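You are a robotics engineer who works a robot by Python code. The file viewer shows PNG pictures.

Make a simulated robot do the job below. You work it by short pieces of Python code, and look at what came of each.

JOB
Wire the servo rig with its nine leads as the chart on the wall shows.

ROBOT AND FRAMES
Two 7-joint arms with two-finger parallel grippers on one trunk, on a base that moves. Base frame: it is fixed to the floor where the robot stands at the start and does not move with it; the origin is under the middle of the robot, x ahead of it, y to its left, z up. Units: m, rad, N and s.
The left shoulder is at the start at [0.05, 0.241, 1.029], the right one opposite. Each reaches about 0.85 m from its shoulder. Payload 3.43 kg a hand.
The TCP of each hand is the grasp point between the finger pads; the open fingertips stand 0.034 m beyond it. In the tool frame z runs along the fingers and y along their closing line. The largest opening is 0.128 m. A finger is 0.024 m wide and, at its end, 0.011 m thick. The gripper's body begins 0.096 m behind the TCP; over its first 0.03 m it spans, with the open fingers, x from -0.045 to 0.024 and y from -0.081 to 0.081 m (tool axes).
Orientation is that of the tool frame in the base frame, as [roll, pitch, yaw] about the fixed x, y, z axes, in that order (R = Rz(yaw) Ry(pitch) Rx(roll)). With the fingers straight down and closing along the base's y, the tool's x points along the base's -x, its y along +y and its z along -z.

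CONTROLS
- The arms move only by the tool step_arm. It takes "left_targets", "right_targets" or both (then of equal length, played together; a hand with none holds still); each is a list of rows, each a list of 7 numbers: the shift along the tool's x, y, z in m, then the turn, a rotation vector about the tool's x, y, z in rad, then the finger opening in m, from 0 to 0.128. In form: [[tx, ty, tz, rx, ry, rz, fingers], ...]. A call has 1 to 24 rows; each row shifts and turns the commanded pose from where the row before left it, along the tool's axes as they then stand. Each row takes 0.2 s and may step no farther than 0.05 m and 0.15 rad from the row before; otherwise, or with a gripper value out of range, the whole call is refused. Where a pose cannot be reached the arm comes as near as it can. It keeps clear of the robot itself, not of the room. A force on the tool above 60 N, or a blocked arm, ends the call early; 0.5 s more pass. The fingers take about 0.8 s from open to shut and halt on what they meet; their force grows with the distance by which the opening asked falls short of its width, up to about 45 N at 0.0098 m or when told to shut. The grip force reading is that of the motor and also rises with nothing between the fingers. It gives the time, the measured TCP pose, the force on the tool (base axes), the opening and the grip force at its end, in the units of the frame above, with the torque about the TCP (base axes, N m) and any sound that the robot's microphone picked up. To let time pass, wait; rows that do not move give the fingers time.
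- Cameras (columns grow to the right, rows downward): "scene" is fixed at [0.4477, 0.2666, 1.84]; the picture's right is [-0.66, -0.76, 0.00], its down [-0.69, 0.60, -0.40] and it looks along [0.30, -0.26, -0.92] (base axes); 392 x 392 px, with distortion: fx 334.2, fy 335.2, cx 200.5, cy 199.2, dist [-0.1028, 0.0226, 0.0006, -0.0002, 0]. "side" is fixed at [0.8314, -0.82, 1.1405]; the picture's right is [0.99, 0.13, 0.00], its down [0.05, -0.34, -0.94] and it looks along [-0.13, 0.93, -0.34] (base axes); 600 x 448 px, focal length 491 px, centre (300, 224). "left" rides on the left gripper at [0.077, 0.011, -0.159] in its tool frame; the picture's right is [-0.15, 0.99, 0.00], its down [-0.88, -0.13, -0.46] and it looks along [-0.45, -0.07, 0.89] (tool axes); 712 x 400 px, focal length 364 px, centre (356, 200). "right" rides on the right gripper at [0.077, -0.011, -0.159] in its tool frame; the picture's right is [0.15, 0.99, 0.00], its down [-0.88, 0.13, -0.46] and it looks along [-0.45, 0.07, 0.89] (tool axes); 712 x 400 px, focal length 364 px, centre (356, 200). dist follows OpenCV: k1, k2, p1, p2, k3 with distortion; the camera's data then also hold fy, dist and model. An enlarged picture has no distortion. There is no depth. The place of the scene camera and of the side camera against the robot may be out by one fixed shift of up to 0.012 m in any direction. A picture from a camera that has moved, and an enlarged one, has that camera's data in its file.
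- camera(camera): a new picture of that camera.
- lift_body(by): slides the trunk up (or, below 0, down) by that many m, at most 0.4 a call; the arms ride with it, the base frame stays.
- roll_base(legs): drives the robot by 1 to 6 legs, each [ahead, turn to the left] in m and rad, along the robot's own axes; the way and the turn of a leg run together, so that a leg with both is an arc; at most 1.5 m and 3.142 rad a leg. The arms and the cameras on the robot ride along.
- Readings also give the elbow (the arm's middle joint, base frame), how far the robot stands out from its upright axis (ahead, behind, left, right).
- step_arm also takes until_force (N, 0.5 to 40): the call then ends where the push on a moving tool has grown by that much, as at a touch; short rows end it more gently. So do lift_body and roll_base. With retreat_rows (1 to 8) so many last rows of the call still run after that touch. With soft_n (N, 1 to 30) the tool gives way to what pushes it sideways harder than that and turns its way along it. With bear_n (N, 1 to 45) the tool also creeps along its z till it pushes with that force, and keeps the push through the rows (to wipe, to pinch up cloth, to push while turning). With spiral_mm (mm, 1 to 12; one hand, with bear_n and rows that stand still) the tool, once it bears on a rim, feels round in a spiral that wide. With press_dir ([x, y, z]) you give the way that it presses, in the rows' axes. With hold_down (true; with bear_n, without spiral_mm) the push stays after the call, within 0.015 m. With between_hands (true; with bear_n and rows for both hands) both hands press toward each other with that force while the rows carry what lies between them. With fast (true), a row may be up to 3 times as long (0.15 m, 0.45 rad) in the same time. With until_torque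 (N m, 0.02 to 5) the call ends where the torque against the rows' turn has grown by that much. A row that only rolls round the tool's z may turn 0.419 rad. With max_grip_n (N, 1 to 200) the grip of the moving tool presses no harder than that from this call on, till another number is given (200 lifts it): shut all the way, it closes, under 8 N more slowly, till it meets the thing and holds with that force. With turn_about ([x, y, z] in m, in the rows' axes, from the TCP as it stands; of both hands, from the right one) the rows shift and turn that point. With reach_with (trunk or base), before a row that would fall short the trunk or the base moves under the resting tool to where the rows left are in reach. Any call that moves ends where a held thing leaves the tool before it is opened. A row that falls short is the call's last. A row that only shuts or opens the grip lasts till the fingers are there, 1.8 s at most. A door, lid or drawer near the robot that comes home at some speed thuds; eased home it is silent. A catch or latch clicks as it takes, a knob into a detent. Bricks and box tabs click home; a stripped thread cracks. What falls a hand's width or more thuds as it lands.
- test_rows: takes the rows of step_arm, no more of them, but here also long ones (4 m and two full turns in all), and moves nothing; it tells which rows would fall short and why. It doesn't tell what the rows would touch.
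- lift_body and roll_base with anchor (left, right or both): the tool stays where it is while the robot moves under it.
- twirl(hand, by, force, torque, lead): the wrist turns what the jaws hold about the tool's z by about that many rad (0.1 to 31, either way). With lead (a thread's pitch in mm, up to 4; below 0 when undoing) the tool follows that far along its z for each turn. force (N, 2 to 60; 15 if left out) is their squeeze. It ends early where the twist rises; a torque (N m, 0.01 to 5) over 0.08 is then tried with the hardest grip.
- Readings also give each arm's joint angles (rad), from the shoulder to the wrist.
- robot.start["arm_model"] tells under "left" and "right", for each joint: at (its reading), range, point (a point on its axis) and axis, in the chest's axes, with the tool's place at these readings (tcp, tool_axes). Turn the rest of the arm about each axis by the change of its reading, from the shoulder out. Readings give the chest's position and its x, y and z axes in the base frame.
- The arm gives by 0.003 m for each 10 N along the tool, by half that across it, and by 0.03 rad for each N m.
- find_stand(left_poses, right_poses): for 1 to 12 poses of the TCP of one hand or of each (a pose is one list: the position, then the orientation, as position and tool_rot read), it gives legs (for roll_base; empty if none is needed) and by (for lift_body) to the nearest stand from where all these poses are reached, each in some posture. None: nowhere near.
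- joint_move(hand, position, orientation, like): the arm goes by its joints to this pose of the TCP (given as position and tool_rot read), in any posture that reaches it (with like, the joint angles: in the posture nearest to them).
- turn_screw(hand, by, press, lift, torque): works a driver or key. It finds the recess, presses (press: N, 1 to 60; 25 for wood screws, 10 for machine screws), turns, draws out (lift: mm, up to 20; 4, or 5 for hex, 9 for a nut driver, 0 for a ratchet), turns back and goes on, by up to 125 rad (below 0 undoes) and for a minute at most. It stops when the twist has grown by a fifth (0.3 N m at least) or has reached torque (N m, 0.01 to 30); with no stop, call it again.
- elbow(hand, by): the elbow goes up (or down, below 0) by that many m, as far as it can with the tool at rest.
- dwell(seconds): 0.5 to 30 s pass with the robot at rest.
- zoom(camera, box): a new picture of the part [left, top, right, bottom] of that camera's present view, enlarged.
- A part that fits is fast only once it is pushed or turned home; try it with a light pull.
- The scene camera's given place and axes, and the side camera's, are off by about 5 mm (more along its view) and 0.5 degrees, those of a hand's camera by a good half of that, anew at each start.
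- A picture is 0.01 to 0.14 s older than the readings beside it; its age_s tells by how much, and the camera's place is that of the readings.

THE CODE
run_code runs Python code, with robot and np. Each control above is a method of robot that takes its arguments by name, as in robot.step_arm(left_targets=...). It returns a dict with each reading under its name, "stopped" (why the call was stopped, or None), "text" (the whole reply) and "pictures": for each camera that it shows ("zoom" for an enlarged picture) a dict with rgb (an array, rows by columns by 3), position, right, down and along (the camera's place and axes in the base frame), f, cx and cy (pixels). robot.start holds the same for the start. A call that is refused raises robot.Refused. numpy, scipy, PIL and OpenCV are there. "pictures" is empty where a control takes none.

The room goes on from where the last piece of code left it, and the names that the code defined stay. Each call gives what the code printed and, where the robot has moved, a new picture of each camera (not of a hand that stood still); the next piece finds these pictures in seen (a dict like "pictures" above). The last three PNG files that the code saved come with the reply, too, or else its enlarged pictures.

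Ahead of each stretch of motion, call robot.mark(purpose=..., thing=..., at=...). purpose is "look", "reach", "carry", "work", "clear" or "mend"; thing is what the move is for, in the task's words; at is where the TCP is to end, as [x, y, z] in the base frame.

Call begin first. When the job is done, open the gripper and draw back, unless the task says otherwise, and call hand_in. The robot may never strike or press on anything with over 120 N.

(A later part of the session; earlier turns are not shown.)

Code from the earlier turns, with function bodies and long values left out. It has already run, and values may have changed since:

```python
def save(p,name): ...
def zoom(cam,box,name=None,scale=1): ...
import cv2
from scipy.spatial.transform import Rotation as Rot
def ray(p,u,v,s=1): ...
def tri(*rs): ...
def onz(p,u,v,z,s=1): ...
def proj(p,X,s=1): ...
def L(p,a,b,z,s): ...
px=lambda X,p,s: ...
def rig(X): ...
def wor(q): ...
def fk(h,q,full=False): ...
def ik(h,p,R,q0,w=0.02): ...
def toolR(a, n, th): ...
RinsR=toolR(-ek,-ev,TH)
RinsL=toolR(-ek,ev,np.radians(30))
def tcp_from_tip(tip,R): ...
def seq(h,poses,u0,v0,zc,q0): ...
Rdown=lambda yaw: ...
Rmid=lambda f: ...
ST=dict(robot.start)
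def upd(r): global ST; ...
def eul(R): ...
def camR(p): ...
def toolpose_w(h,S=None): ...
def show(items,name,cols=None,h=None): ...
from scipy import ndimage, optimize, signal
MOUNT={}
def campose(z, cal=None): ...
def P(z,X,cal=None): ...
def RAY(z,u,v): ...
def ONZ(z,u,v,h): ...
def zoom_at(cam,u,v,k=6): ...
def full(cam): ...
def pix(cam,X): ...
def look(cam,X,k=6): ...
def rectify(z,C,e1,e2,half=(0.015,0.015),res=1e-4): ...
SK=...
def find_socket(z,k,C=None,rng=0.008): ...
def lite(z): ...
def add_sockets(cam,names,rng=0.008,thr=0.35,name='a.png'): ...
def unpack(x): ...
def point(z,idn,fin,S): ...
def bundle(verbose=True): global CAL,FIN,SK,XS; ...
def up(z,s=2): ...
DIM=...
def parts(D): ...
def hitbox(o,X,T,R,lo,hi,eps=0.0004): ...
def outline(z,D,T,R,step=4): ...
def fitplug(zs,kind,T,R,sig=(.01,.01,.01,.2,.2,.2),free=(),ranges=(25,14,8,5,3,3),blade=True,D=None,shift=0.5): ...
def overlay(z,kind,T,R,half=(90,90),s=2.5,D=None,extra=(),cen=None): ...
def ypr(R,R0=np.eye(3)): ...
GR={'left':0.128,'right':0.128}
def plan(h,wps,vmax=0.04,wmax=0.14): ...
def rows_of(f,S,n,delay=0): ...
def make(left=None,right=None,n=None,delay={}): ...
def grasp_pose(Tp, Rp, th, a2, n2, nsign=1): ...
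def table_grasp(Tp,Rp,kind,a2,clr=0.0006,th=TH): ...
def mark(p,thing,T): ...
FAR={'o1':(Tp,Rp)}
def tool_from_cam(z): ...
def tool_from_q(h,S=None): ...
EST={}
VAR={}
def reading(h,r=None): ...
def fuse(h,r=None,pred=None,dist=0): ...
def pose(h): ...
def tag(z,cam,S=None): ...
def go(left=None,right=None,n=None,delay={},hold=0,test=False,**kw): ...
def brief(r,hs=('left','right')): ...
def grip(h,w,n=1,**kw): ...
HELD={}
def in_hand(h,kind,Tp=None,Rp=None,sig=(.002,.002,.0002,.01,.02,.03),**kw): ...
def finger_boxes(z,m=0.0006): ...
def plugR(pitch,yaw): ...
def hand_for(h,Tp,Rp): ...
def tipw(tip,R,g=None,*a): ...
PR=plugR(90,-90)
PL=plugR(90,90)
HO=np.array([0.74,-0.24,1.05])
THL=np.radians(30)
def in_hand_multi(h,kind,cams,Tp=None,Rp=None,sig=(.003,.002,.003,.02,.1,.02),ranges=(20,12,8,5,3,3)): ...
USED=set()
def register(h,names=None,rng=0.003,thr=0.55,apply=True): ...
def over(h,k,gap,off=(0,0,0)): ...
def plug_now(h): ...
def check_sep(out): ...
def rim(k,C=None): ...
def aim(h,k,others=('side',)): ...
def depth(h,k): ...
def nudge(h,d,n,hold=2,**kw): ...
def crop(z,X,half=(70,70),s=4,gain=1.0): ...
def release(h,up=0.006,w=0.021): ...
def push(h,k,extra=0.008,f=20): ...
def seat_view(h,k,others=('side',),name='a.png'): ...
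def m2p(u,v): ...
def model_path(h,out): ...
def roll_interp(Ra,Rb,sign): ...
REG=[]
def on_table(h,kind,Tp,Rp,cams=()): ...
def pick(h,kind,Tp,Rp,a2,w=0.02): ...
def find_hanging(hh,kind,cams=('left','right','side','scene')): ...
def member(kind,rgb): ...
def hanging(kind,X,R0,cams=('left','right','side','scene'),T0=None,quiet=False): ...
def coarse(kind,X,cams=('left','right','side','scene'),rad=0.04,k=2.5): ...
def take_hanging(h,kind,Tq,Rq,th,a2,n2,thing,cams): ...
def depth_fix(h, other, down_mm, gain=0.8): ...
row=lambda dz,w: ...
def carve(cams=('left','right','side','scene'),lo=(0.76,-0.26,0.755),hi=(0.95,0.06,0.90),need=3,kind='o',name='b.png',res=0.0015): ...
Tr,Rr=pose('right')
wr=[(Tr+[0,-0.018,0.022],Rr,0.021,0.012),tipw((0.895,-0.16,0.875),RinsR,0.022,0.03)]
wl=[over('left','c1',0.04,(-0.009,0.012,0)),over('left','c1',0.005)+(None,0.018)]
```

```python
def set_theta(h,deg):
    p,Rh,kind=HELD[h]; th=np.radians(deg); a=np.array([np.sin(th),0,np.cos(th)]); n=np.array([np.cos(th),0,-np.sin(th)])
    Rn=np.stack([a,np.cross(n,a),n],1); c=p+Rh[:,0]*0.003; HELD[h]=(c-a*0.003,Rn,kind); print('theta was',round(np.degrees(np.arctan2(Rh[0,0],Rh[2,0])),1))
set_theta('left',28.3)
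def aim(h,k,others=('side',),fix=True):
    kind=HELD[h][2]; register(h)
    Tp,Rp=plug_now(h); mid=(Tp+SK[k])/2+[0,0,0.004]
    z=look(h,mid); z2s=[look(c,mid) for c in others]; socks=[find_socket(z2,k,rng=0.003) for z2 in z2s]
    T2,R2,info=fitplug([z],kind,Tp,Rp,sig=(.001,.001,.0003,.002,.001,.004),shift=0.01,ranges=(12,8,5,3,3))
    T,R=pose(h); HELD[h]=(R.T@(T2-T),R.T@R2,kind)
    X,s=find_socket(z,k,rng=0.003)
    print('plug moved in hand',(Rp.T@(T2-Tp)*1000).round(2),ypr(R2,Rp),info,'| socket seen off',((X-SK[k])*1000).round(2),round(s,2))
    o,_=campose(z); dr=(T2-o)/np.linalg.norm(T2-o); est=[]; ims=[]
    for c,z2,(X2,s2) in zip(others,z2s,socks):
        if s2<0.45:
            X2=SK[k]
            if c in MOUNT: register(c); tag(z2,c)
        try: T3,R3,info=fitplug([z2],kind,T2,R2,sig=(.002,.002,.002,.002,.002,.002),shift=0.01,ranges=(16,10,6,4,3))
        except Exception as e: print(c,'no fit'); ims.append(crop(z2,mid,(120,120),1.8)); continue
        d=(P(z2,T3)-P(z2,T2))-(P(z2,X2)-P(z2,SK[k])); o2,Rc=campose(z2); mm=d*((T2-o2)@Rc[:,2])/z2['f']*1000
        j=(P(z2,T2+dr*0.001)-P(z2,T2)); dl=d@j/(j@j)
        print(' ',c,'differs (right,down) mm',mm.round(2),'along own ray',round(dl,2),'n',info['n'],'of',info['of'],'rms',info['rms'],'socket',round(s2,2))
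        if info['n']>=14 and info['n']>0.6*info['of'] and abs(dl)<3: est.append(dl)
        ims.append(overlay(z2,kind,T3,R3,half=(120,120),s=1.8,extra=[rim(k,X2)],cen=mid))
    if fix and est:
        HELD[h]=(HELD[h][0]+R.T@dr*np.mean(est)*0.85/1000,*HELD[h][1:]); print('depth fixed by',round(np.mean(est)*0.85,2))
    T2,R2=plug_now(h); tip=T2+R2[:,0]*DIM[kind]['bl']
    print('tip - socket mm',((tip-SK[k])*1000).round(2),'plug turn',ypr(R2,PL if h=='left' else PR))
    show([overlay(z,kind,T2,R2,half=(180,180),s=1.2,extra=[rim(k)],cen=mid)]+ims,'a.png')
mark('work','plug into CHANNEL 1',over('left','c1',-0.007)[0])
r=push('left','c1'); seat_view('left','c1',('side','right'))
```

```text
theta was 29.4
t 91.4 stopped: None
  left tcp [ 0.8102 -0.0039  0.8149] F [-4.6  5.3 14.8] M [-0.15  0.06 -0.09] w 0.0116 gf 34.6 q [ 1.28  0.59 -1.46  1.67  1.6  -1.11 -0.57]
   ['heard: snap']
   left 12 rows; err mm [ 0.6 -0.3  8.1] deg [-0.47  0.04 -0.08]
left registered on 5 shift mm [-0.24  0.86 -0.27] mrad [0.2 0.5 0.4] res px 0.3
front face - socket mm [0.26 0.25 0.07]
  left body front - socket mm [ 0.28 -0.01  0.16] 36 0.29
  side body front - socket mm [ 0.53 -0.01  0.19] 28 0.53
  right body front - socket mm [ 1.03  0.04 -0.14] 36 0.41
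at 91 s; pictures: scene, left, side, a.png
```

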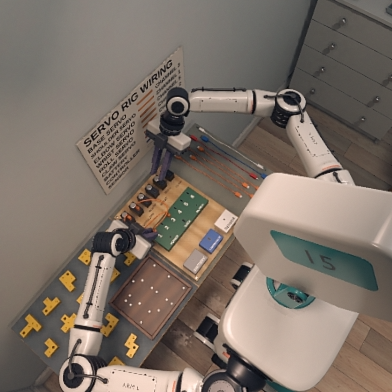

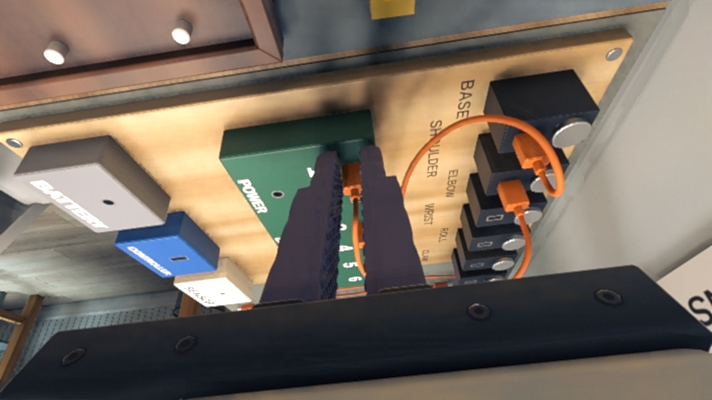

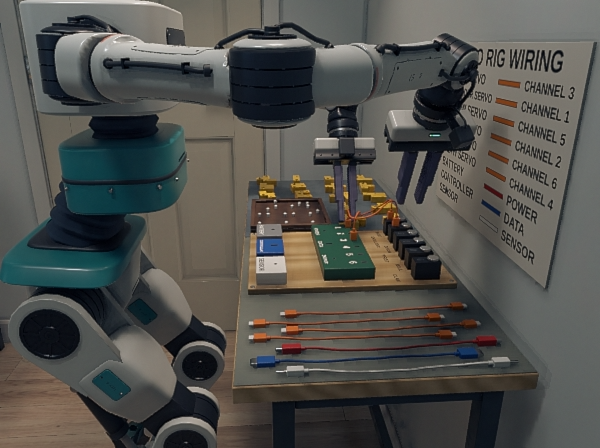

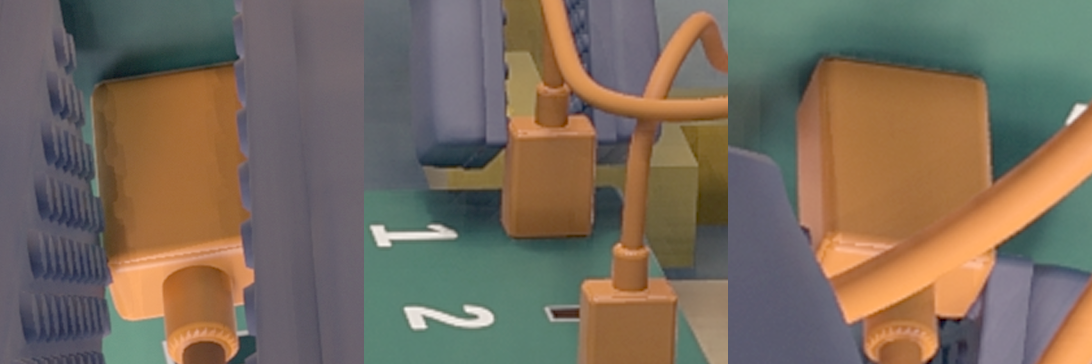

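```python
def side_sign(h): return 1 if h=='left' else -1
def push(h,k,extra=0.008,f=20):
    bl=DIM[HELD[h][2]]['bl']; lat=np.array([-0.12,0.15*side_sign(h),0])*extra
    w=[over(h,k,0.002)+(None,0.0015),over(h,k,-0.002)+(None,0.002),over(h,k,-bl-extra,lat)+(None,0.003)]
    r=go(**{h:w},until_force=f,hold=2); USED.add(k); register(h); print('front face - socket mm',depth(h,k)); return r
def release(h,up=0.006,w=0.021,lat=True):
    T,R=pose(h); d=np.array([0.12*lat,-0.15*side_sign(h)*lat,1])*up; row=list(R.T@d/2)+[0,0,0]
    r=upd(robot.step_arm(**{h+'_targets':[row+[GR[h]],row+[w],[0]*6+[w]]})); GR[h]=w; fuse(h,r); brief(r,[h]); return r
BODY=np.array([(x,y,z) for x in(-0.024,0.024) for y in(-0.072,0.072) for z in(-0.096,-0.16)]+[(-0.045,y,z) for y in(-0.025,0.025) for z in(-0.096,-0.14)]+[(0.077+a,b,-0.159+c) for a in(-0.02,0.025) for b in(-0.035,0.035) for c in(-0.025,0.02)])
def clear(out):
    for h,(rows,Y) in out.items():
        Rs=Rot.from_quat(Y[:,3:7]).as_matrix(); B=Y[:,None,:3]+np.einsum('nij,kj->nki',Rs,BODY); Wr=Y[:,:3]-Rs[:,:,2]*0.236; tip=Y[:,:3]+Rs[:,:,2]*0.034
        print(h,len(rows),'rows: body max u',B[...,0].max().round(3),'wrist max u',Wr[:,0].max().round(3),'body min z',B[...,2].min().round(3),'tip z',tip[::2,2].round(3))
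READY=tipw((0.74,-0.08,0.90),RinsL,0.04)
def to_next(k,kind,left=None):
    Tp,Rp=FAR[k]; Tg,Rg=table_grasp(Tp,Rp,kind,0.0); W=DIM[kind]['W']+0.009; Tr,Rr=pose('right'); tip=Tr+Rr[:,2]*0.034
    f=lambda s: Rr@Rot.from_rotvec(Rot.from_matrix(Rr.T@Rg).as_rotvec()*s).as_matrix()
    return [tipw((min(tip[0],0.885),0.45*tip[1]+0.55*Tp[1],max(tip[2],0.87)),f(0.45),W),(Tg+[-0.02,0,0.055],f(0.9),W),(Tg+[-0.008,0,0.016],Rg,W,0.025)],Tg
mark('clear','plug in CHANNEL 1',pose('left')[0]+[0,0.05,0.06])
r=release('left',lat=False)
seat_view('left','c1',('side',))
Tl,Rl=pose('left')
wl=[(Tl+[-0.002,0.025,0.025],Rl,0.023,0.01),tipw((0.77,0.02,0.875),RinsL,0.034,0.02),READY+(0.02,)]
wr,Tg=to_next('o2','o'); clear(make(wl,wr))
mark('reach','third orange lead',Tg)
r=go(left=wl,right=wr)
register('right')
Tp,Rp,ims=on_table('right','o',*FAR['o2'],('side',)); show(ims,'b.png')
```

```text
t 92.6 stopped: None
  left tcp [ 0.8103 -0.0057  0.813 ] F [0.1 0.5 0. ] M [ 0.02 -0.02  0.01] w 0.0208 gf 0.0 q [ 1.29  0.58 -1.46  1.67  1.58 -1.12 -0.56]
  left body front - socket mm [ 0.3  -0.16  1.22] 133 1.02
  side body front - socket mm [ 0.59 -0.01  0.23] 32 0.61
left 17 rows: body max u 0.883 wrist max u 0.811 body min z 0.886 tip z [0.783 0.788 0.801 0.821 0.853 0.876 0.887 0.896 0.9  ]
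right 17 rows: body max u 0.967 wrist max u 0.895 body min z 0.789 tip z [0.875 0.875 0.874 0.874 0.875 0.866 0.843 0.815 0.78 ]
t 96.5 stopped: None
  left tcp [ 0.7389 -0.0629  0.9289] F [-0.  -0.1 -0.4] M [ 0.   -0.04  0.02] w 0.0388 gf 0.0 q [ 1.49  0.52 -1.4   1.94  1.64 -1.2  -0.18]
  right tcp [ 0.9001 -0.3123  0.7822] F [-0.3  0.5  0.2] M [ 0.01 -0.    0.01] w 0.0219 gf 0.0 q [ 1.33  1.02 -2.05  1.97 -0.19 -0.96 -1.21]
   left 17 rows; err mm [-1.4  0.1 -0.7] deg [-0.18  0.19  0.32]
   right 17 rows; err mm [-1.6  0.9 -1.7] deg [-0.29  0.07  0.08]
right registered on 2 shift mm [0.77 0.13 0.02] mrad [-0.1  0.  -0.5] res px 0.7
on table [ 0.9465 -0.3124  0.7444] moved [1.36 0.37 0.13] [ 0.2 -0.1  0.2] {'rms': 0.73, 'n': 200, 'of': 200, 'shift': [-0.6, 0.4, 2.9, 0.1]}
at 96 s; pictures: scene, right, left, side, a.png, b.png
```

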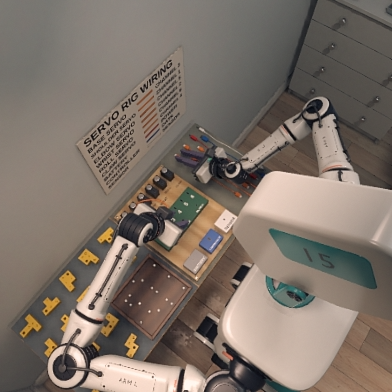

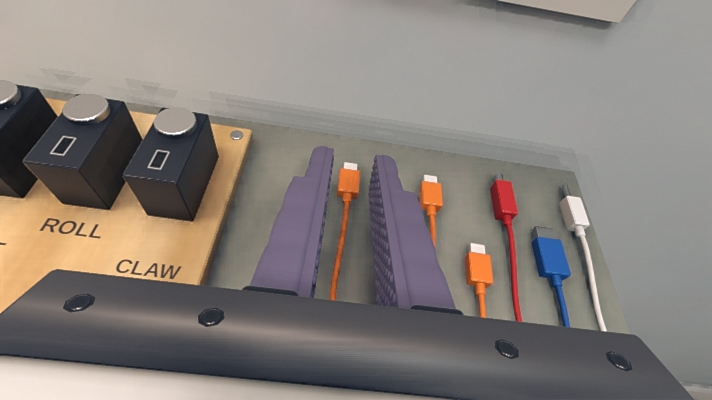

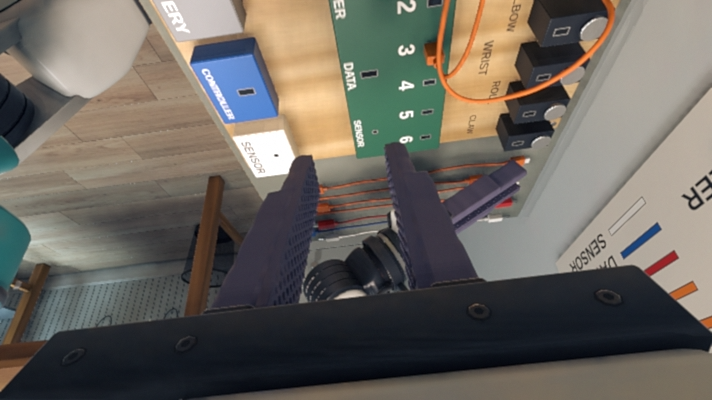

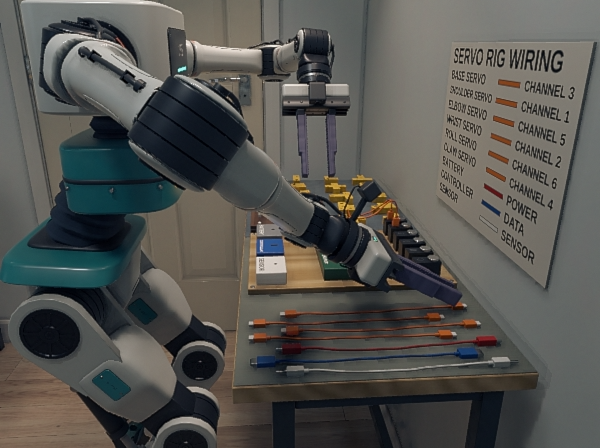

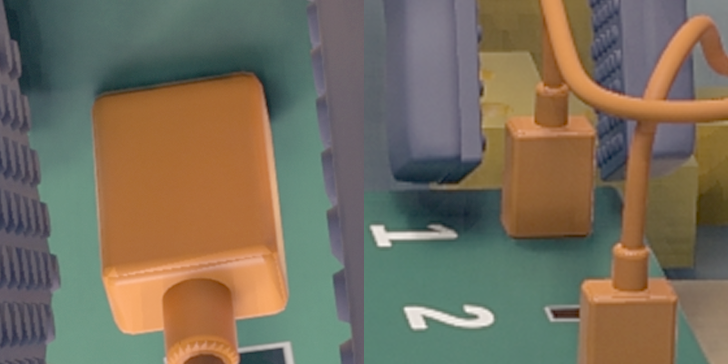

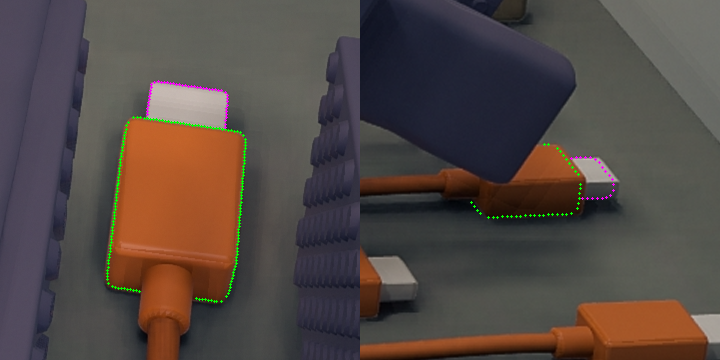

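```python
x=register('right',apply=False); T,R=pose('right'); EST['right']=(T+x[:3],Rot.from_rotvec(x[3:]).as_matrix()@R)
Tp,Rp,ims=on_table('right','o',Tp,Rp,('side',))
r=pick('right','o',Tp,Rp,0.0002,0.02)
```

```text
right registered on 2 shift mm [0.77 0.13 0.02] mrad [-0.1  0.  -0.5] res px 0.7
on table [ 0.9471 -0.3123  0.7445] moved [0.56 0.13 0.15] [ 0.2 -0.1 -0.1] {'rms': 0.67, 'n': 199, 'of': 199, 'shift': [-0.4, -0.3, 1.2, 1.0]}
t 97.7 stopped: None
  right tcp [ 0.9114 -0.3123  0.7673] F [-0.1 -0.1 -0.6] M [-0.   -0.01 -0.01] w 0.0196 gf 0.0 q [ 1.3   0.98 -2.04  1.9  -0.23 -0.93 -1.17]
   right 3 rows; err mm [-0.4  0.5 -1.2] deg [-0.05 -0.28  0.02]
t 98.7 stopped: None
  right tcp [ 0.9113 -0.3122  0.7671] F [ 0.1 -0.2 -1.1] M [-0.02  0.01 -0.01] w 0.0116 gf 35.4 q [ 1.3   0.98 -2.04  1.9  -0.23 -0.93 -1.18]
right in hand [-4.05  0.07 40.81] moved [-1.5   0.3   0.03] [ 0.1 -0.   0.1] {'rms': 0.4, 'n': 75, 'of': 76, 'shift': [-0.0, -0.0]}
at 99 s; pictures: scene, right, side, a.png
```

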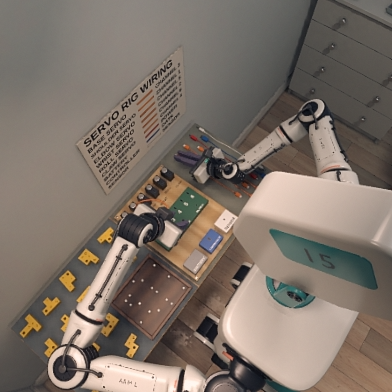

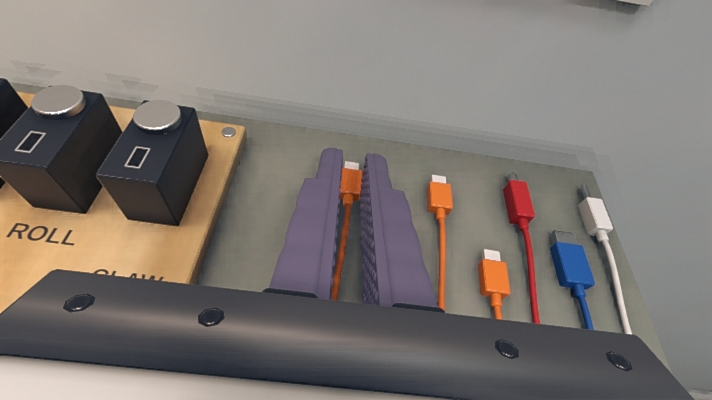

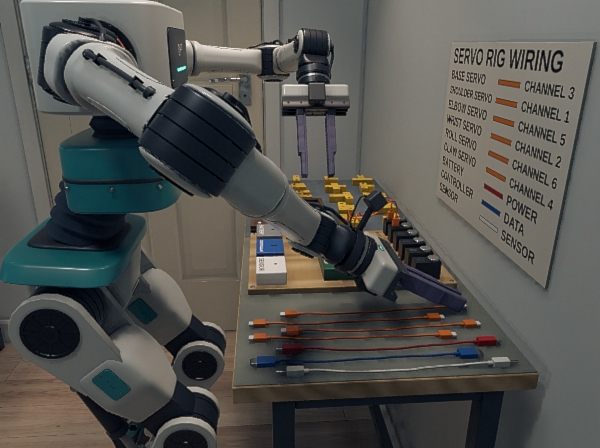

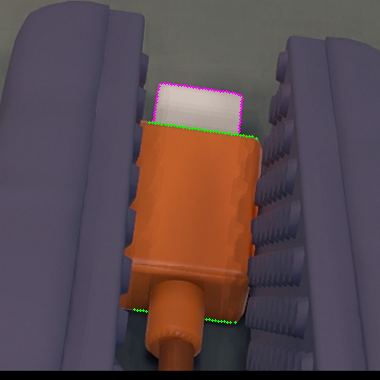

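```python
def reg2(h):
    n=len(REG); x=register(h,apply=False)
    if len(REG)-n>=1: T,R=pose(h); EST[h]=(T+x[:3],Rot.from_rotvec(x[3:]).as_matrix()@R); VAR[h]=0.00035**2
def corner(h):
    p,Rh,_=HELD[h]; d=np.array([0.012,0,0.034])-p; a2,n2=d@Rh[:,0],d@Rh[:,2]; t=Rh[0,0]/Rh[2,0]
    print(h,'finger corner a2,n2 mm',round(a2*1000,2),round(n2*1000,2),'end face over the horn',round((-a2+(n2-0.008)*t)*1000,2))
reg2('right')
z,T2,R2=in_hand('right','o',Tp,np.eye(3),sig=(.002,.002,.0002,.01,.005,.02)); corner('right')
z=look('side',Tp); T,R=pose('right'); w=ST['right_grip_width']
def fpoly(h,s,y):
    T,R=pose(h); return [T+R@np.array([x,s*y,zz]) for x,zz in((-0.012,-0.004),(-0.012,0.034),(0.012,0.034),(0.012,-0.004))]
show([overlay(z,'o',T2,R2,half=(130,100),s=3,extra=[fpoly('right',1,w/2+0.001),fpoly('right',1,w/2+0.011)],cen=Tp-[0.012,0,0])],'a.png')
```

```text
right registered on 2 shift mm [1.07 0.21 0.37] mrad [ 0.1  0.1 -0.6] res px 0.5
right in hand [-4.22  0.09 41.26] moved [-0.12  0.47  0.04] [ 0.1 -0.   0.3] {'rms': 0.52, 'n': 75, 'of': 75, 'shift': [-0.0, -0.0]}
right finger corner a2,n2 mm 1.13 17.74 end face over the horn 3.99
at 99 s; pictures: a.png
```

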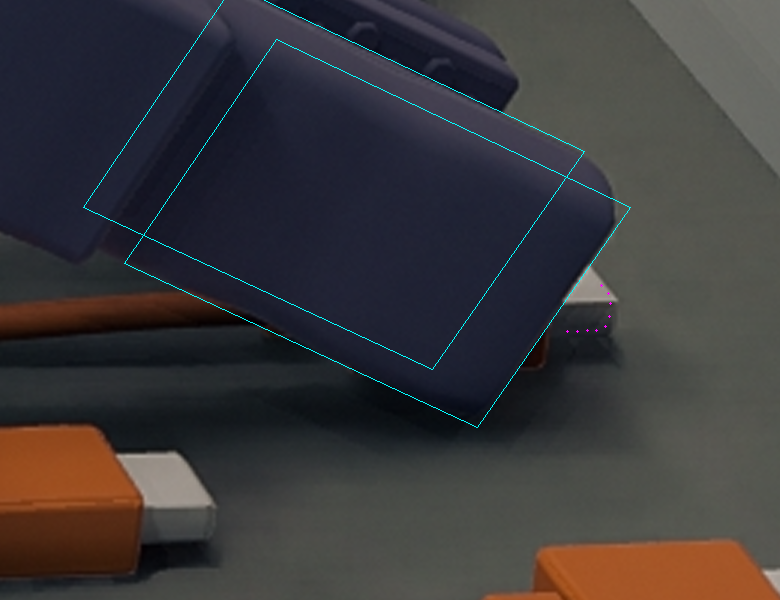

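```python
def lift(kind,thing,n=24,ho=HO):
    Tp,Rp=plug_now('right'); v=Tp[1]; yaw=np.degrees(np.arctan2(Rp[1,0],Rp[0,0]))
    wr=[hand_for('right',Tp+[-0.01,0,0.04],plugR(3,yaw)),hand_for('right',[Tp[0]-0.105,v,0.90],plugR(42,-15)),hand_for('right',[0.745,0.7*v+0.3*ho[1],1.0],plugR(73,-52)),hand_for('right',ho,PR)]
    mark('carry',thing,wr[-1][0]); return go(right=wr,n=n)
def settle(kind,X0,tries=6):
    X,s=coarse(kind,X0)
    for i in range(tries):
        upd(robot.dwell(seconds=0.7)); X2,s=coarse(kind,X0); d=np.linalg.norm(X2-X); X=X2; print(X,round(s,2),end=' | ')
        if d<0.001: break
    print(); return X
r=lift('o','third orange lead')
X=settle('o',HO+[0,0.036,-0.187])
Tq,Rq=hanging('o',X,PL)
```

```text
t 104.0 stopped: None
  right tcp [ 0.7407 -0.264   1.086 ] F [ 0.8  0.7 -0.4] M [0.   0.01 0.01] w 0.0116 gf 35.2 q [ 2.22  1.13 -1.77  1.82  2.3  -1.55 -0.8 ]
   right 24 rows; err mm [ 0.7 -1.2  1.6] deg [0.23 0.17 0.31]
[ 0.7255 -0.2125  0.8635] 3.57 | [ 0.7285 -0.2095  0.862 ] 3.58 | [ 0.7285 -0.2095  0.862 ] 3.6 | 
hanging [ 0.7287 -0.2103  0.8531] twist/tilt [-26.3   2.2   1.4] {'rms': 0.65, 'n': 254, 'of': 272, 'shift': [-2.9, -0.3, -3.5, -1.3, -1.3, -0.2, 0.5, -0.4]}
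at 107 s; pictures: scene, right, side, a.png
```

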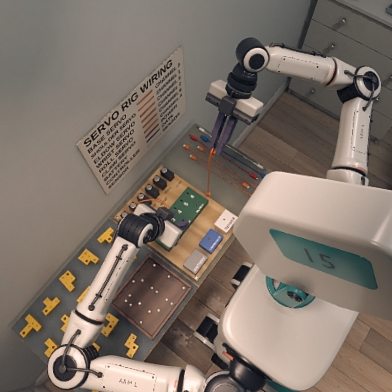

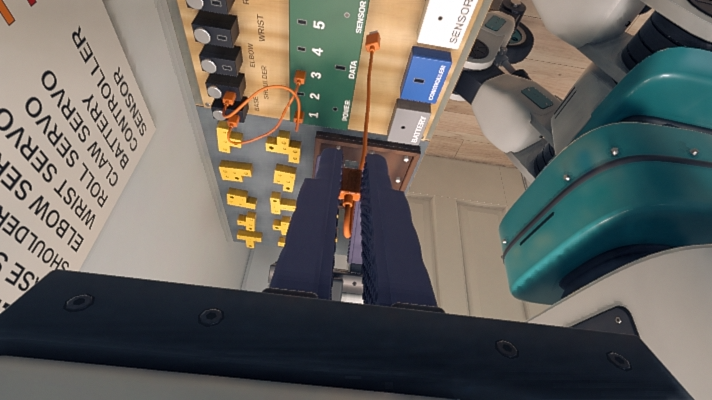

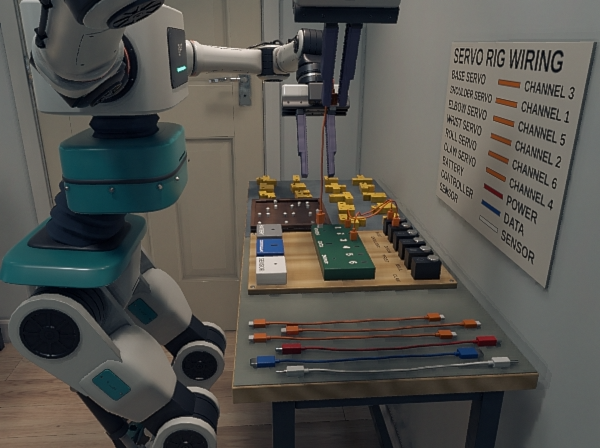

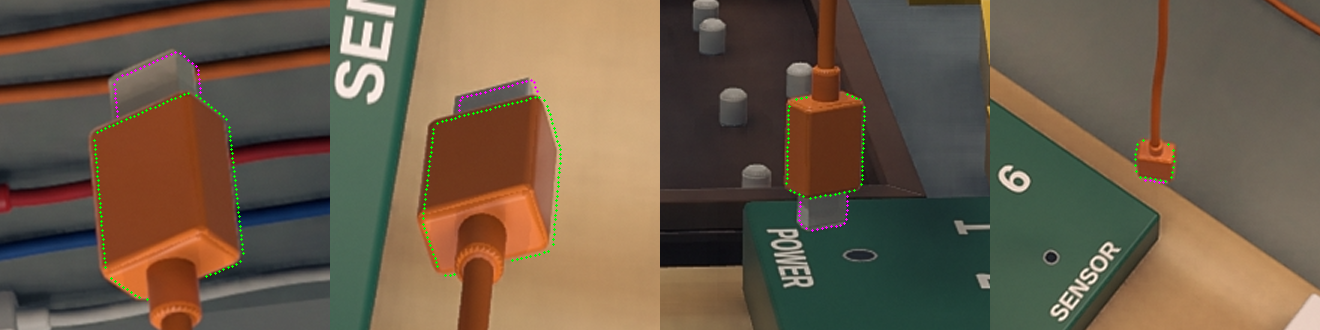

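```python
def take_hanging(h,kind,Tq,Rq,th,a2,n2,thing,cams):
    Tg,Rg=grasp_pose(Tq,Rq,th,a2,n2); W=DIM[kind]['W']
    mark('reach',thing,Tg)
    r=go(**{h:[(Tg+Rq[:,2]*0.04+[0,0,0.01],Rg,W+0.018,0.03),(Tg,Rg,W+0.011,0.02)]})
    if h=='left': reg2(h)
    zs=[look(c,Tq-Rq[:,0]*0.006) for c in cams]
    Tq2,Rq2,info=fitplug(zs,kind,Tq,Rq,sig=(.01,.01,.01,.1,.1,.1),shift=3); d=Rq.T@(Tq2-Tq)*1000; print('before closing, plug off by',d.round(1),ypr(Rq2,Rq),info)
    if abs(d[0])>1.5 or abs(d[2])>2.5 or abs(d[1])>3.5 or info['n']<0.7*info['of']:
        show([overlay(z,kind,Tq2,Rq2,half=(180,180),s=1) for z in zs],'a.png'); print('NOT CLOSED'); return Tq2,Rq2
    r=grip(h,0.0,max_grip_n=35)
    show(in_hand_multi(h,kind,cams,Tq2,Rq2),'a.png'); corner(h); return Tq2,Rq2
reg2('left'); reg2('right')
Tq,Rq=hanging('o',X,Rq,T0=Tq)
Tq,Rq=take_hanging('left','o',Tq,Rq,THL,-0.0025,0.007,'free plug of the third orange lead',['left','right','side'])
```

```text
left registered on 10 shift mm [0.21 0.55 0.82] mrad [-0.3 -0.6  0.3] res px 0.3
right registered on 9 shift mm [-0.57 -0.48  0.48] mrad [-0.5  0.8 -0.7] res px 0.6
hanging [ 0.7285 -0.2108  0.8534] twist/tilt [-26.2   2.3   1.4] {'rms': 0.69, 'n': 254, 'of': 272, 'shift': [-0.4, -0.5, -0.3, -1.0, -0.7, 0.2, -0.3, 0.1]}
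t 109.4 stopped: None
  left tcp [ 0.7235 -0.1974  0.8892] F [-0.   0.3  0.3] M [-0.02 -0.01 -0.04] w 0.0237 gf 0.3 q [ 1.46  0.09 -1.54  1.83  1.16 -1.15  0.68]
   left 8 rows; err mm [ 0.8 -0.6 -2.4] deg [-0.   -0.3  -0.13]
left registered on 7 shift mm [0.63 0.05 0.18] mrad [ 0.2 -0.5  0.2] res px 0.4
before closing, plug off by [ 0.4 -1.1  0.6] [ 0.7 -0.7 -0.3] {'rms': 0.53, 'n': 289, 'of': 314, 'shift': [-0.1, -0.6, -0.1, -1.1, 0.2, -0.4]}
t 110.6 stopped: None
  left tcp [ 0.7238 -0.1969  0.8894] F [ 0.3 -0.4 -0.2] M [ 0.01 -0.   -0.01] w 0.0115 gf 34.5 q [ 1.46  0.1  -1.54  1.84  1.15 -1.15  0.68]
left in hand [ 7.42 -0.06 38.22] theta 30.8 moved [-0.14  0.06 -0.06] [-0.2  0.   0.5] {'rms': 0.45, 'n': 136, 'of': 139, 'shift': [0.6, -0.1, 0.8, -0.7, -0.3, -0.1]} {'rms': 0.34, 'n': 74, 'of': 77, 'shift': [0.0, -0.0]}
left finger corner a2,n2 mm -1.28 6.1 end face over the horn 0.14
at 111 s; pictures: scene, left, side, a.png
```

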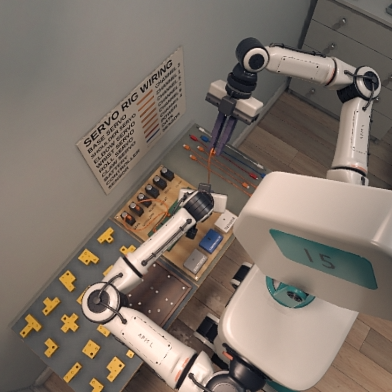

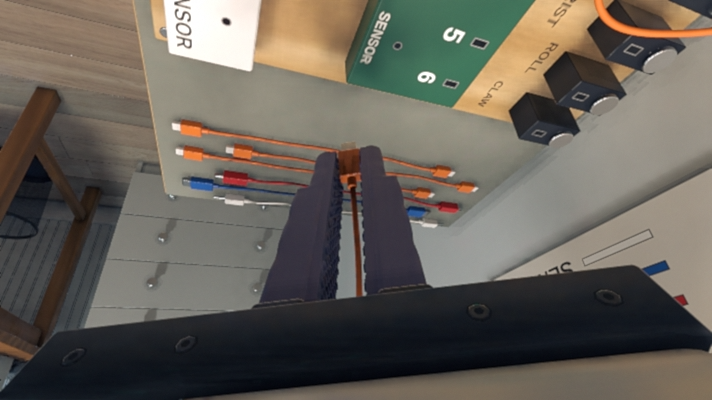

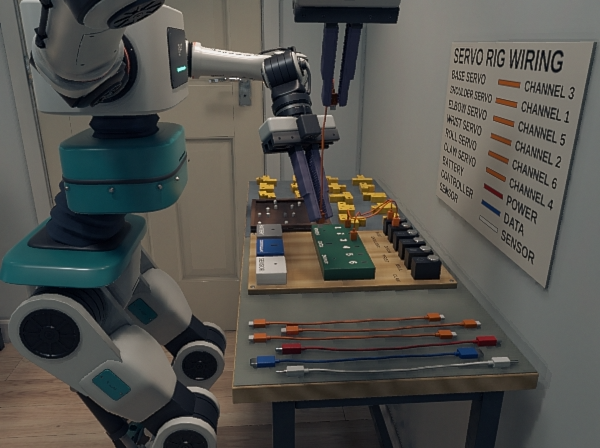

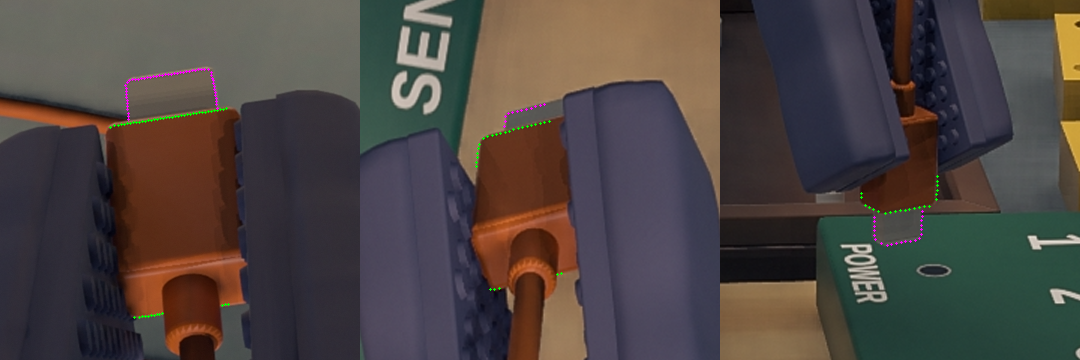

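```python
def carry_left(k,wait,thing,via=(-0.015,-0.012,0),n=11,others=('side','right'),gap=0.04):
    Tp,Rp=plug_now('right')
    wl=[over('left',k,gap,via),over('left',k,0.005)+(None,0.018)]
    wr=[hand_for('right',0.5*(Tp+np.array(wait))+[-0.01,-0.012,0],PR),hand_for('right',wait,PR)]
    out=make(wl,wr,n=n); check_sep(out); mark('carry',thing,wl[-1][0])
    r=go(left=wl,right=wr,n=n); aim('left',k,others); return r
r=carry_left('c5',[0.895,-0.225,0.86],'third orange lead to CHANNEL 5')
```

```text
plug distance [0.202 0.193 0.177 0.164 0.152 0.142 0.133 0.127 0.122 0.121 0.122 0.125] 
v gap [0.032 0.036 0.043 0.049 0.054 0.059 0.062 0.064 0.063 0.061 0.058 0.056]
t 113.9 stopped: None
  left tcp [ 0.8085 -0.1548  0.8249] F [ 0.2  0.3 -0.1] M [ 0.01 -0.    0.04] w 0.0115 gf 34.3 q [ 1.32  0.18 -1.51  1.43  1.52 -1.05 -0.39]
  right tcp [ 0.8949 -0.2489  0.8955] F [0.6 0.2 0.2] M [ 0.02 -0.    0.01] w 0.0116 gf 34.9 q [ 1.73  0.8  -1.86  1.32  2.17 -1.21 -1.18]
   left 11 rows; err mm [-0.5  1.1 -0.3] deg [ 0.01  0.17 -0.01]
   right 11 rows; err mm [-0.2 -1.2  1.2] deg [-0.19  0.   -0.12]
left registered on 6 shift mm [-0.33  0.28  0.41] mrad [ 0.1 -0.6 -0. ] res px 0.3
plug moved in hand [ 0.1  -0.19  0.12] [-0. -0.  0.] {'rms': 0.95, 'n': 77, 'of': 77, 'shift': [0.0, -0.0]} | socket seen off [ 0.  -0.1  0. ] 0.42
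  side differs (right,down) mm [-0.04  0.13] along own ray 0.14 n 26 of 27 rms 0.4 socket 0.68
  right differs (right,down) mm [ 0.2  -0.17] along own ray 0.22 n 80 of 81 rms 0.66 socket 0.59
depth fixed by 0.15
tip - socket mm [-0.58  0.95  5.04] plug turn [ 0.  -0.   0.2]
at 114 s; pictures: scene, right, left, side, a.png
```

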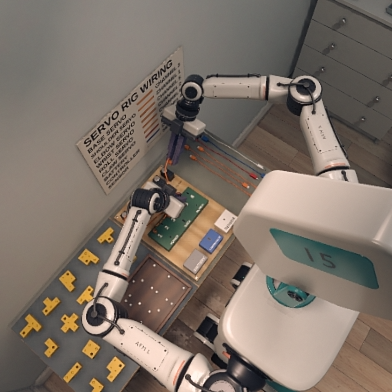

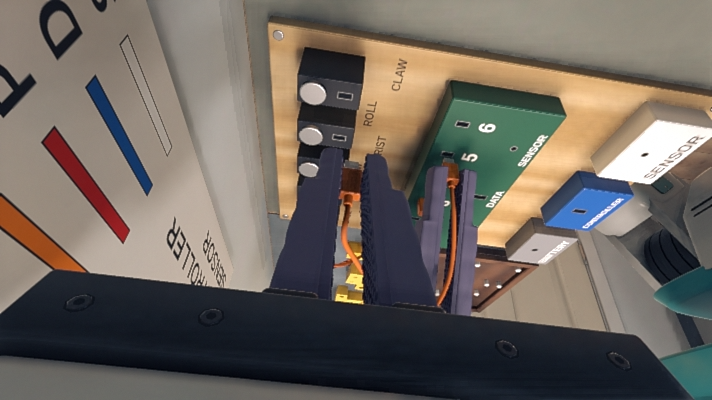

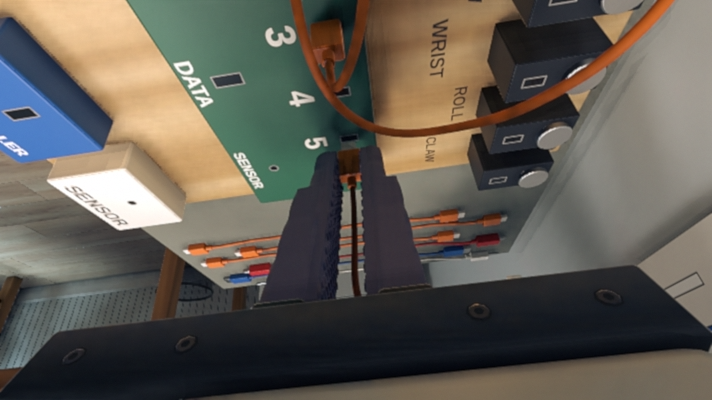

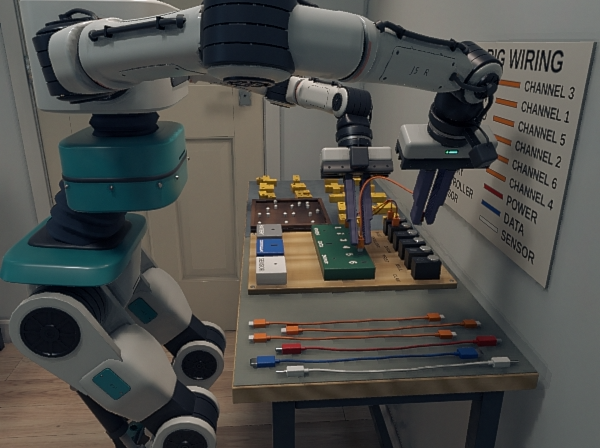

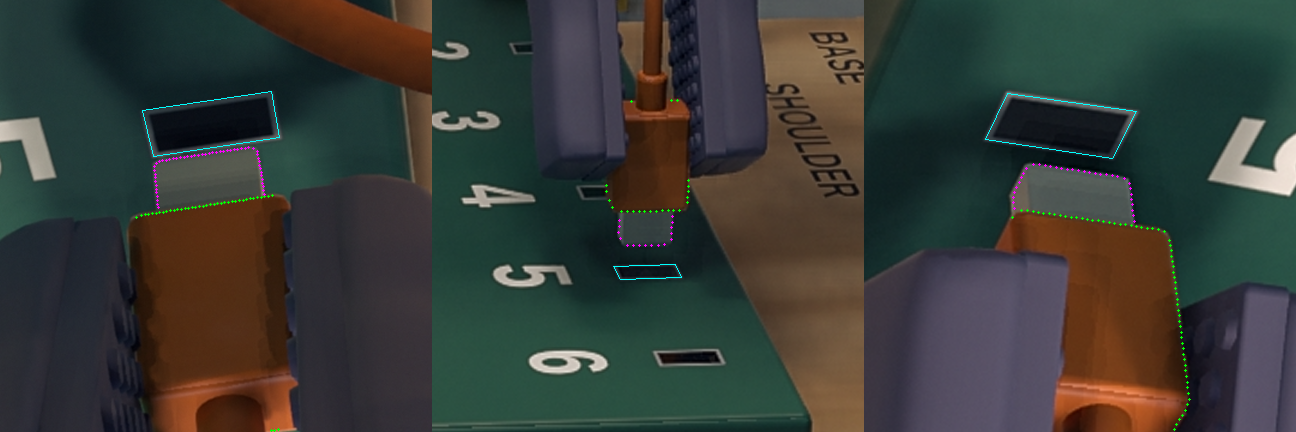

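```python
mark('work','plug into CHANNEL 5',over('left','c5',-0.007)[0])
r=push('left','c5'); seat_view('left','c5',('side','right'))
Q=carve(lo=(0.76,-0.24,0.79),hi=(0.95,0.05,0.90))
```

```text
t 116.5 stopped: None
  left tcp [ 0.8104 -0.1552  0.8124] F [-1.7  2.3 12.5] M [-0.13  0.13 -0.03] w 0.0115 gf 35.4 q [ 1.3   0.18 -1.51  1.42  1.5  -1.02 -0.41]
   ['heard: snap']
   left 12 rows; err mm [ 2.7 -0.9  7.1] deg [-0.66 -0.   -0.1 ]
left registered on 7 shift mm [-1.45  0.09  0.44] mrad [-0.1  0.2  0.2] res px 0.3
front face - socket mm [ 0.29 -0.05 -0.29]
  left body front - socket mm [ 0.    0.03 -0.15] 31 0.83
  side body front - socket mm [ 0.35 -0.01  0.26] 15 0.39
  right body front - socket mm [1.36 0.05 0.31] 53 0.46
at 117 s; pictures: scene, left, side, a.png, b.png
```

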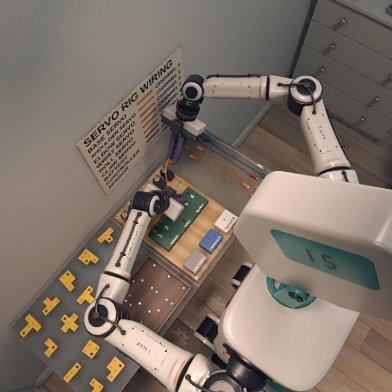

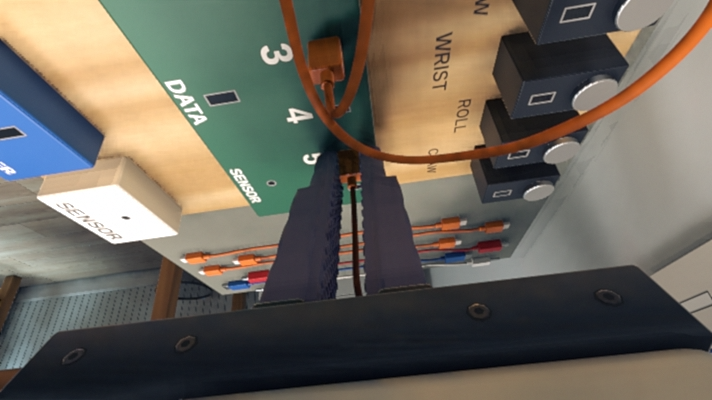

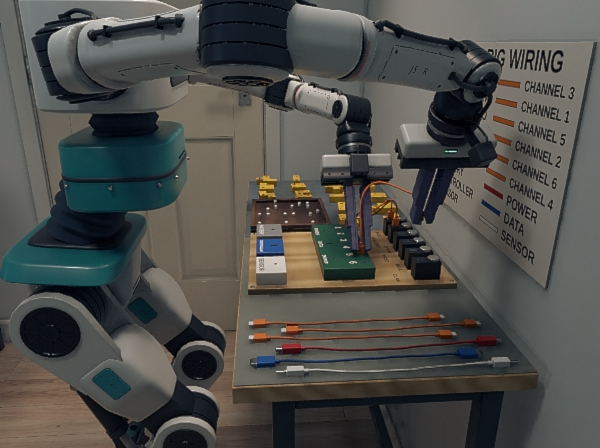

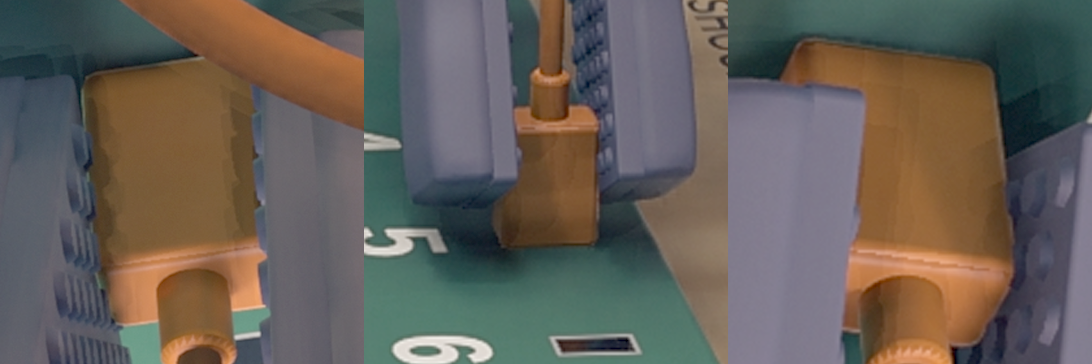

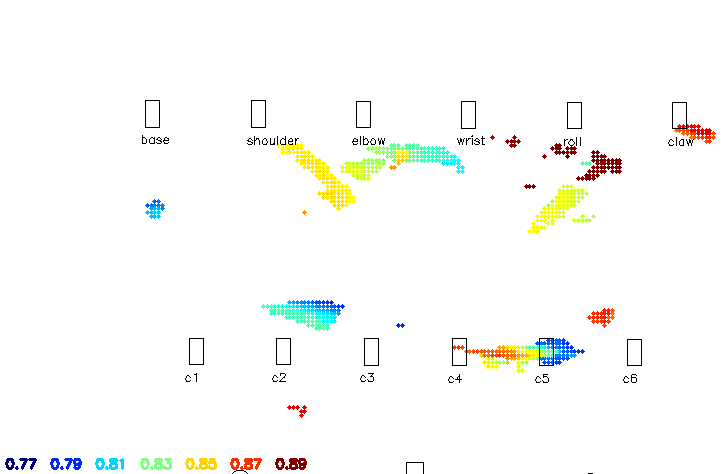

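```python
def swap_to_right(k,thing,left_to=(0.765,-0.05,0.895),via=(0,-0.03,0),n=12,others=('side','left'),w=0.021):
    Tl,Rl=pose('left'); mark('clear',thing,Tl+[0,0.05,0.09])
    r=release('left',w=w); Tl,Rl=pose('left')
    wl=[(Tl+[0,0.016,0.022],Rl,w+0.001,0.012),(Tl+[-0.004,0.045,0.09],Rl,w+0.003,0.03),tipw(left_to,RinsL,0.04,0.03)]
    wr=[over('right',k,0.03,via),over('right',k,0.005)+(None,0.018)]
    mark('carry',thing,wr[-1][0])
    r=go(left=wl,right=wr,n=n,delay={'right':4}); aim('right',k,others); return r
r=swap_to_right('elbow','third orange lead to ELBOW SERVO')
```

```text
t 117.5 stopped: None
  left tcp [ 0.809  -0.1548  0.811 ] F [-0.6  0.1  0.5] M [ 0.03  0.   -0.02] w 0.0206 gf 0.0 q [ 1.3   0.18 -1.52  1.41  1.5  -1.03 -0.4 ]
t 120.4 stopped: None
  left tcp [ 0.766  -0.0345  0.924 ] F [ 0.4  0.9 -0.4] M [ 0.01 -0.   -0.01] w 0.0398 gf 0.1 q [ 1.48  0.59 -1.4   1.87  1.69 -1.21 -0.32]
  right tcp [ 0.9033 -0.1188  0.8327] F [-0.2 -0.1 -0.4] M [ 0.01  0.01 -0.01] w 0.0116 gf 35.5 q [ 1.64  0.5  -1.92  1.27  2.15 -0.99 -1.01]
   left 12 rows; err mm [ 1.3 -1.8 -0.6] deg [-0.1   0.    0.09]
   right 12 rows; err mm [-1.3 -0.6 -0.5] deg [ 0.07 -0.3  -0.11]
right registered on 6 shift mm [ 0.33  0.51 -0.41] mrad [-0.6  0.1  0.3] res px 0.8
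plug moved in hand [0.29 0.06 0.09] [ 0. -0.  0.] {'rms': 1.05, 'n': 57, 'of': 75, 'shift': [0.0, -0.0]} | socket seen off [-0.1  0.4  0. ] 0.49
  side differs (right,down) mm [-0.23  0.37] along own ray 0.96 n 12 of 13 rms 0.57 socket 0.7
left registered on 7 shift mm [ 0.03 -0.06  0.36] mrad [-0.7 -0.5 -0.4] res px 0.5
  left differs (right,down) mm [-0.19 -1.17] along own ray 1.14 n 96 of 109 rms 0.95 socket 0.39
depth fixed by 0.97
tip - socket mm [-0.35  0.77  3.32] plug turn [0.1 0.  0.3]
at 120 s; pictures: scene, right, left, side, a.png
```

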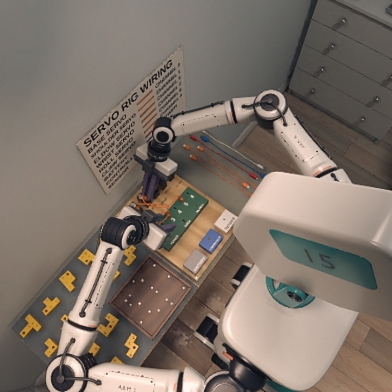

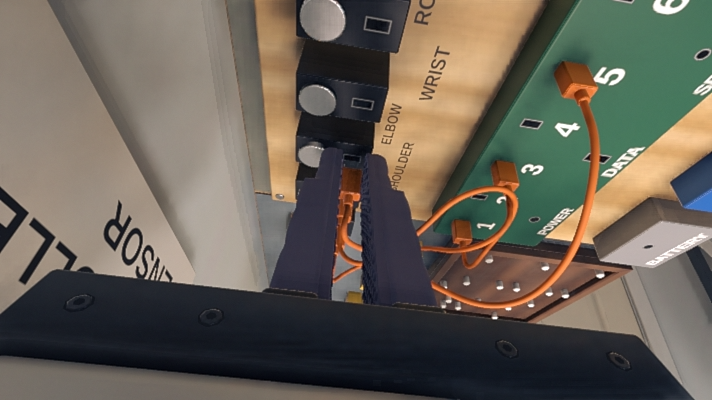

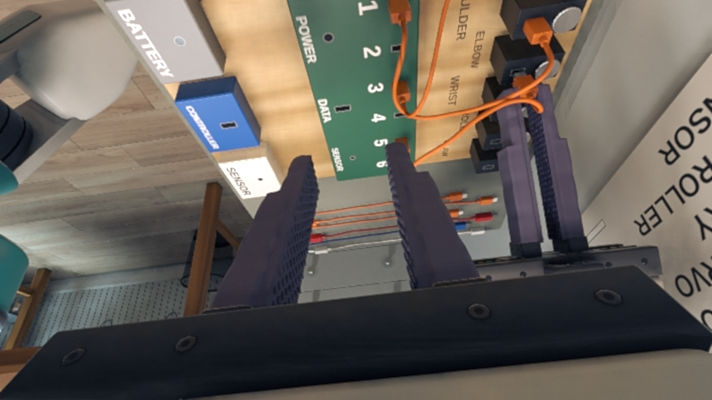

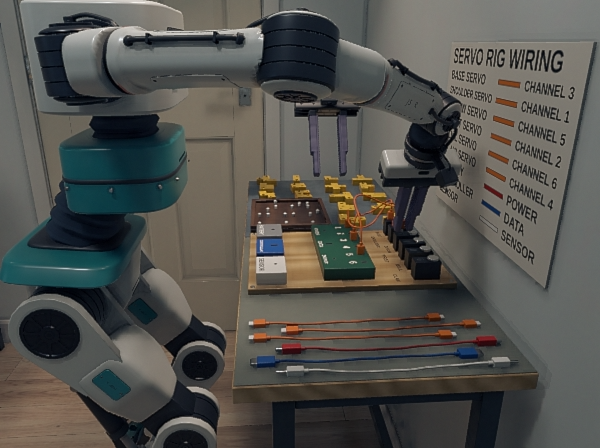

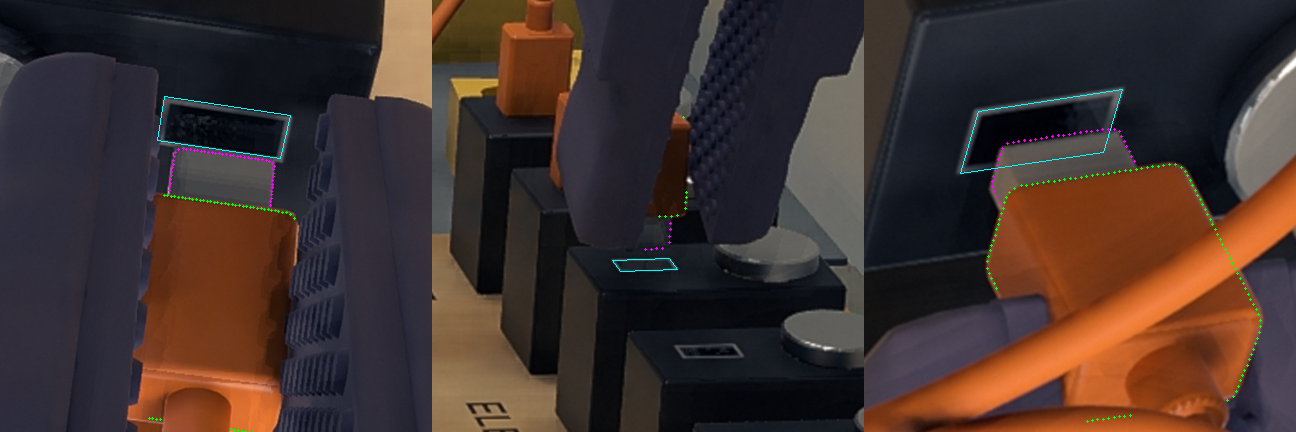

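```python
mark('work','plug into ELBOW SERVO',over('right','elbow',-0.007)[0])
r=push('right','elbow'); seat_view('right','elbow',('side','left'))
```

```text
t 122.7 stopped: None
  right tcp [ 0.9037 -0.1189  0.822 ] F [-2.1 -0.7 13.1] M [0.32 0.09 0.05] w 0.0116 gf 34.7 q [ 1.6   0.5  -1.9   1.25  2.15 -0.98 -1.04]
   ['heard: snap']
   right 11 rows; err mm [0.4 1.4 8.1] deg [ 0.82 -0.05  0.01]
right registered on 6 shift mm [ 0.62 -0.39 -0.52] mrad [-0.5 -0.1  0.5] res px 0.5
front face - socket mm [ 0.05  0.27 -0.1 ]
  right body front - socket mm [ 0.06 -0.    0.3 ] 34 0.45
  side body front - socket mm [0.04 0.   0.37] 6 0.18
  left body front - socket mm [ 1.08  0.13 -0.67] 65 1.07
at 123 s; pictures: scene, right, side, a.png
```

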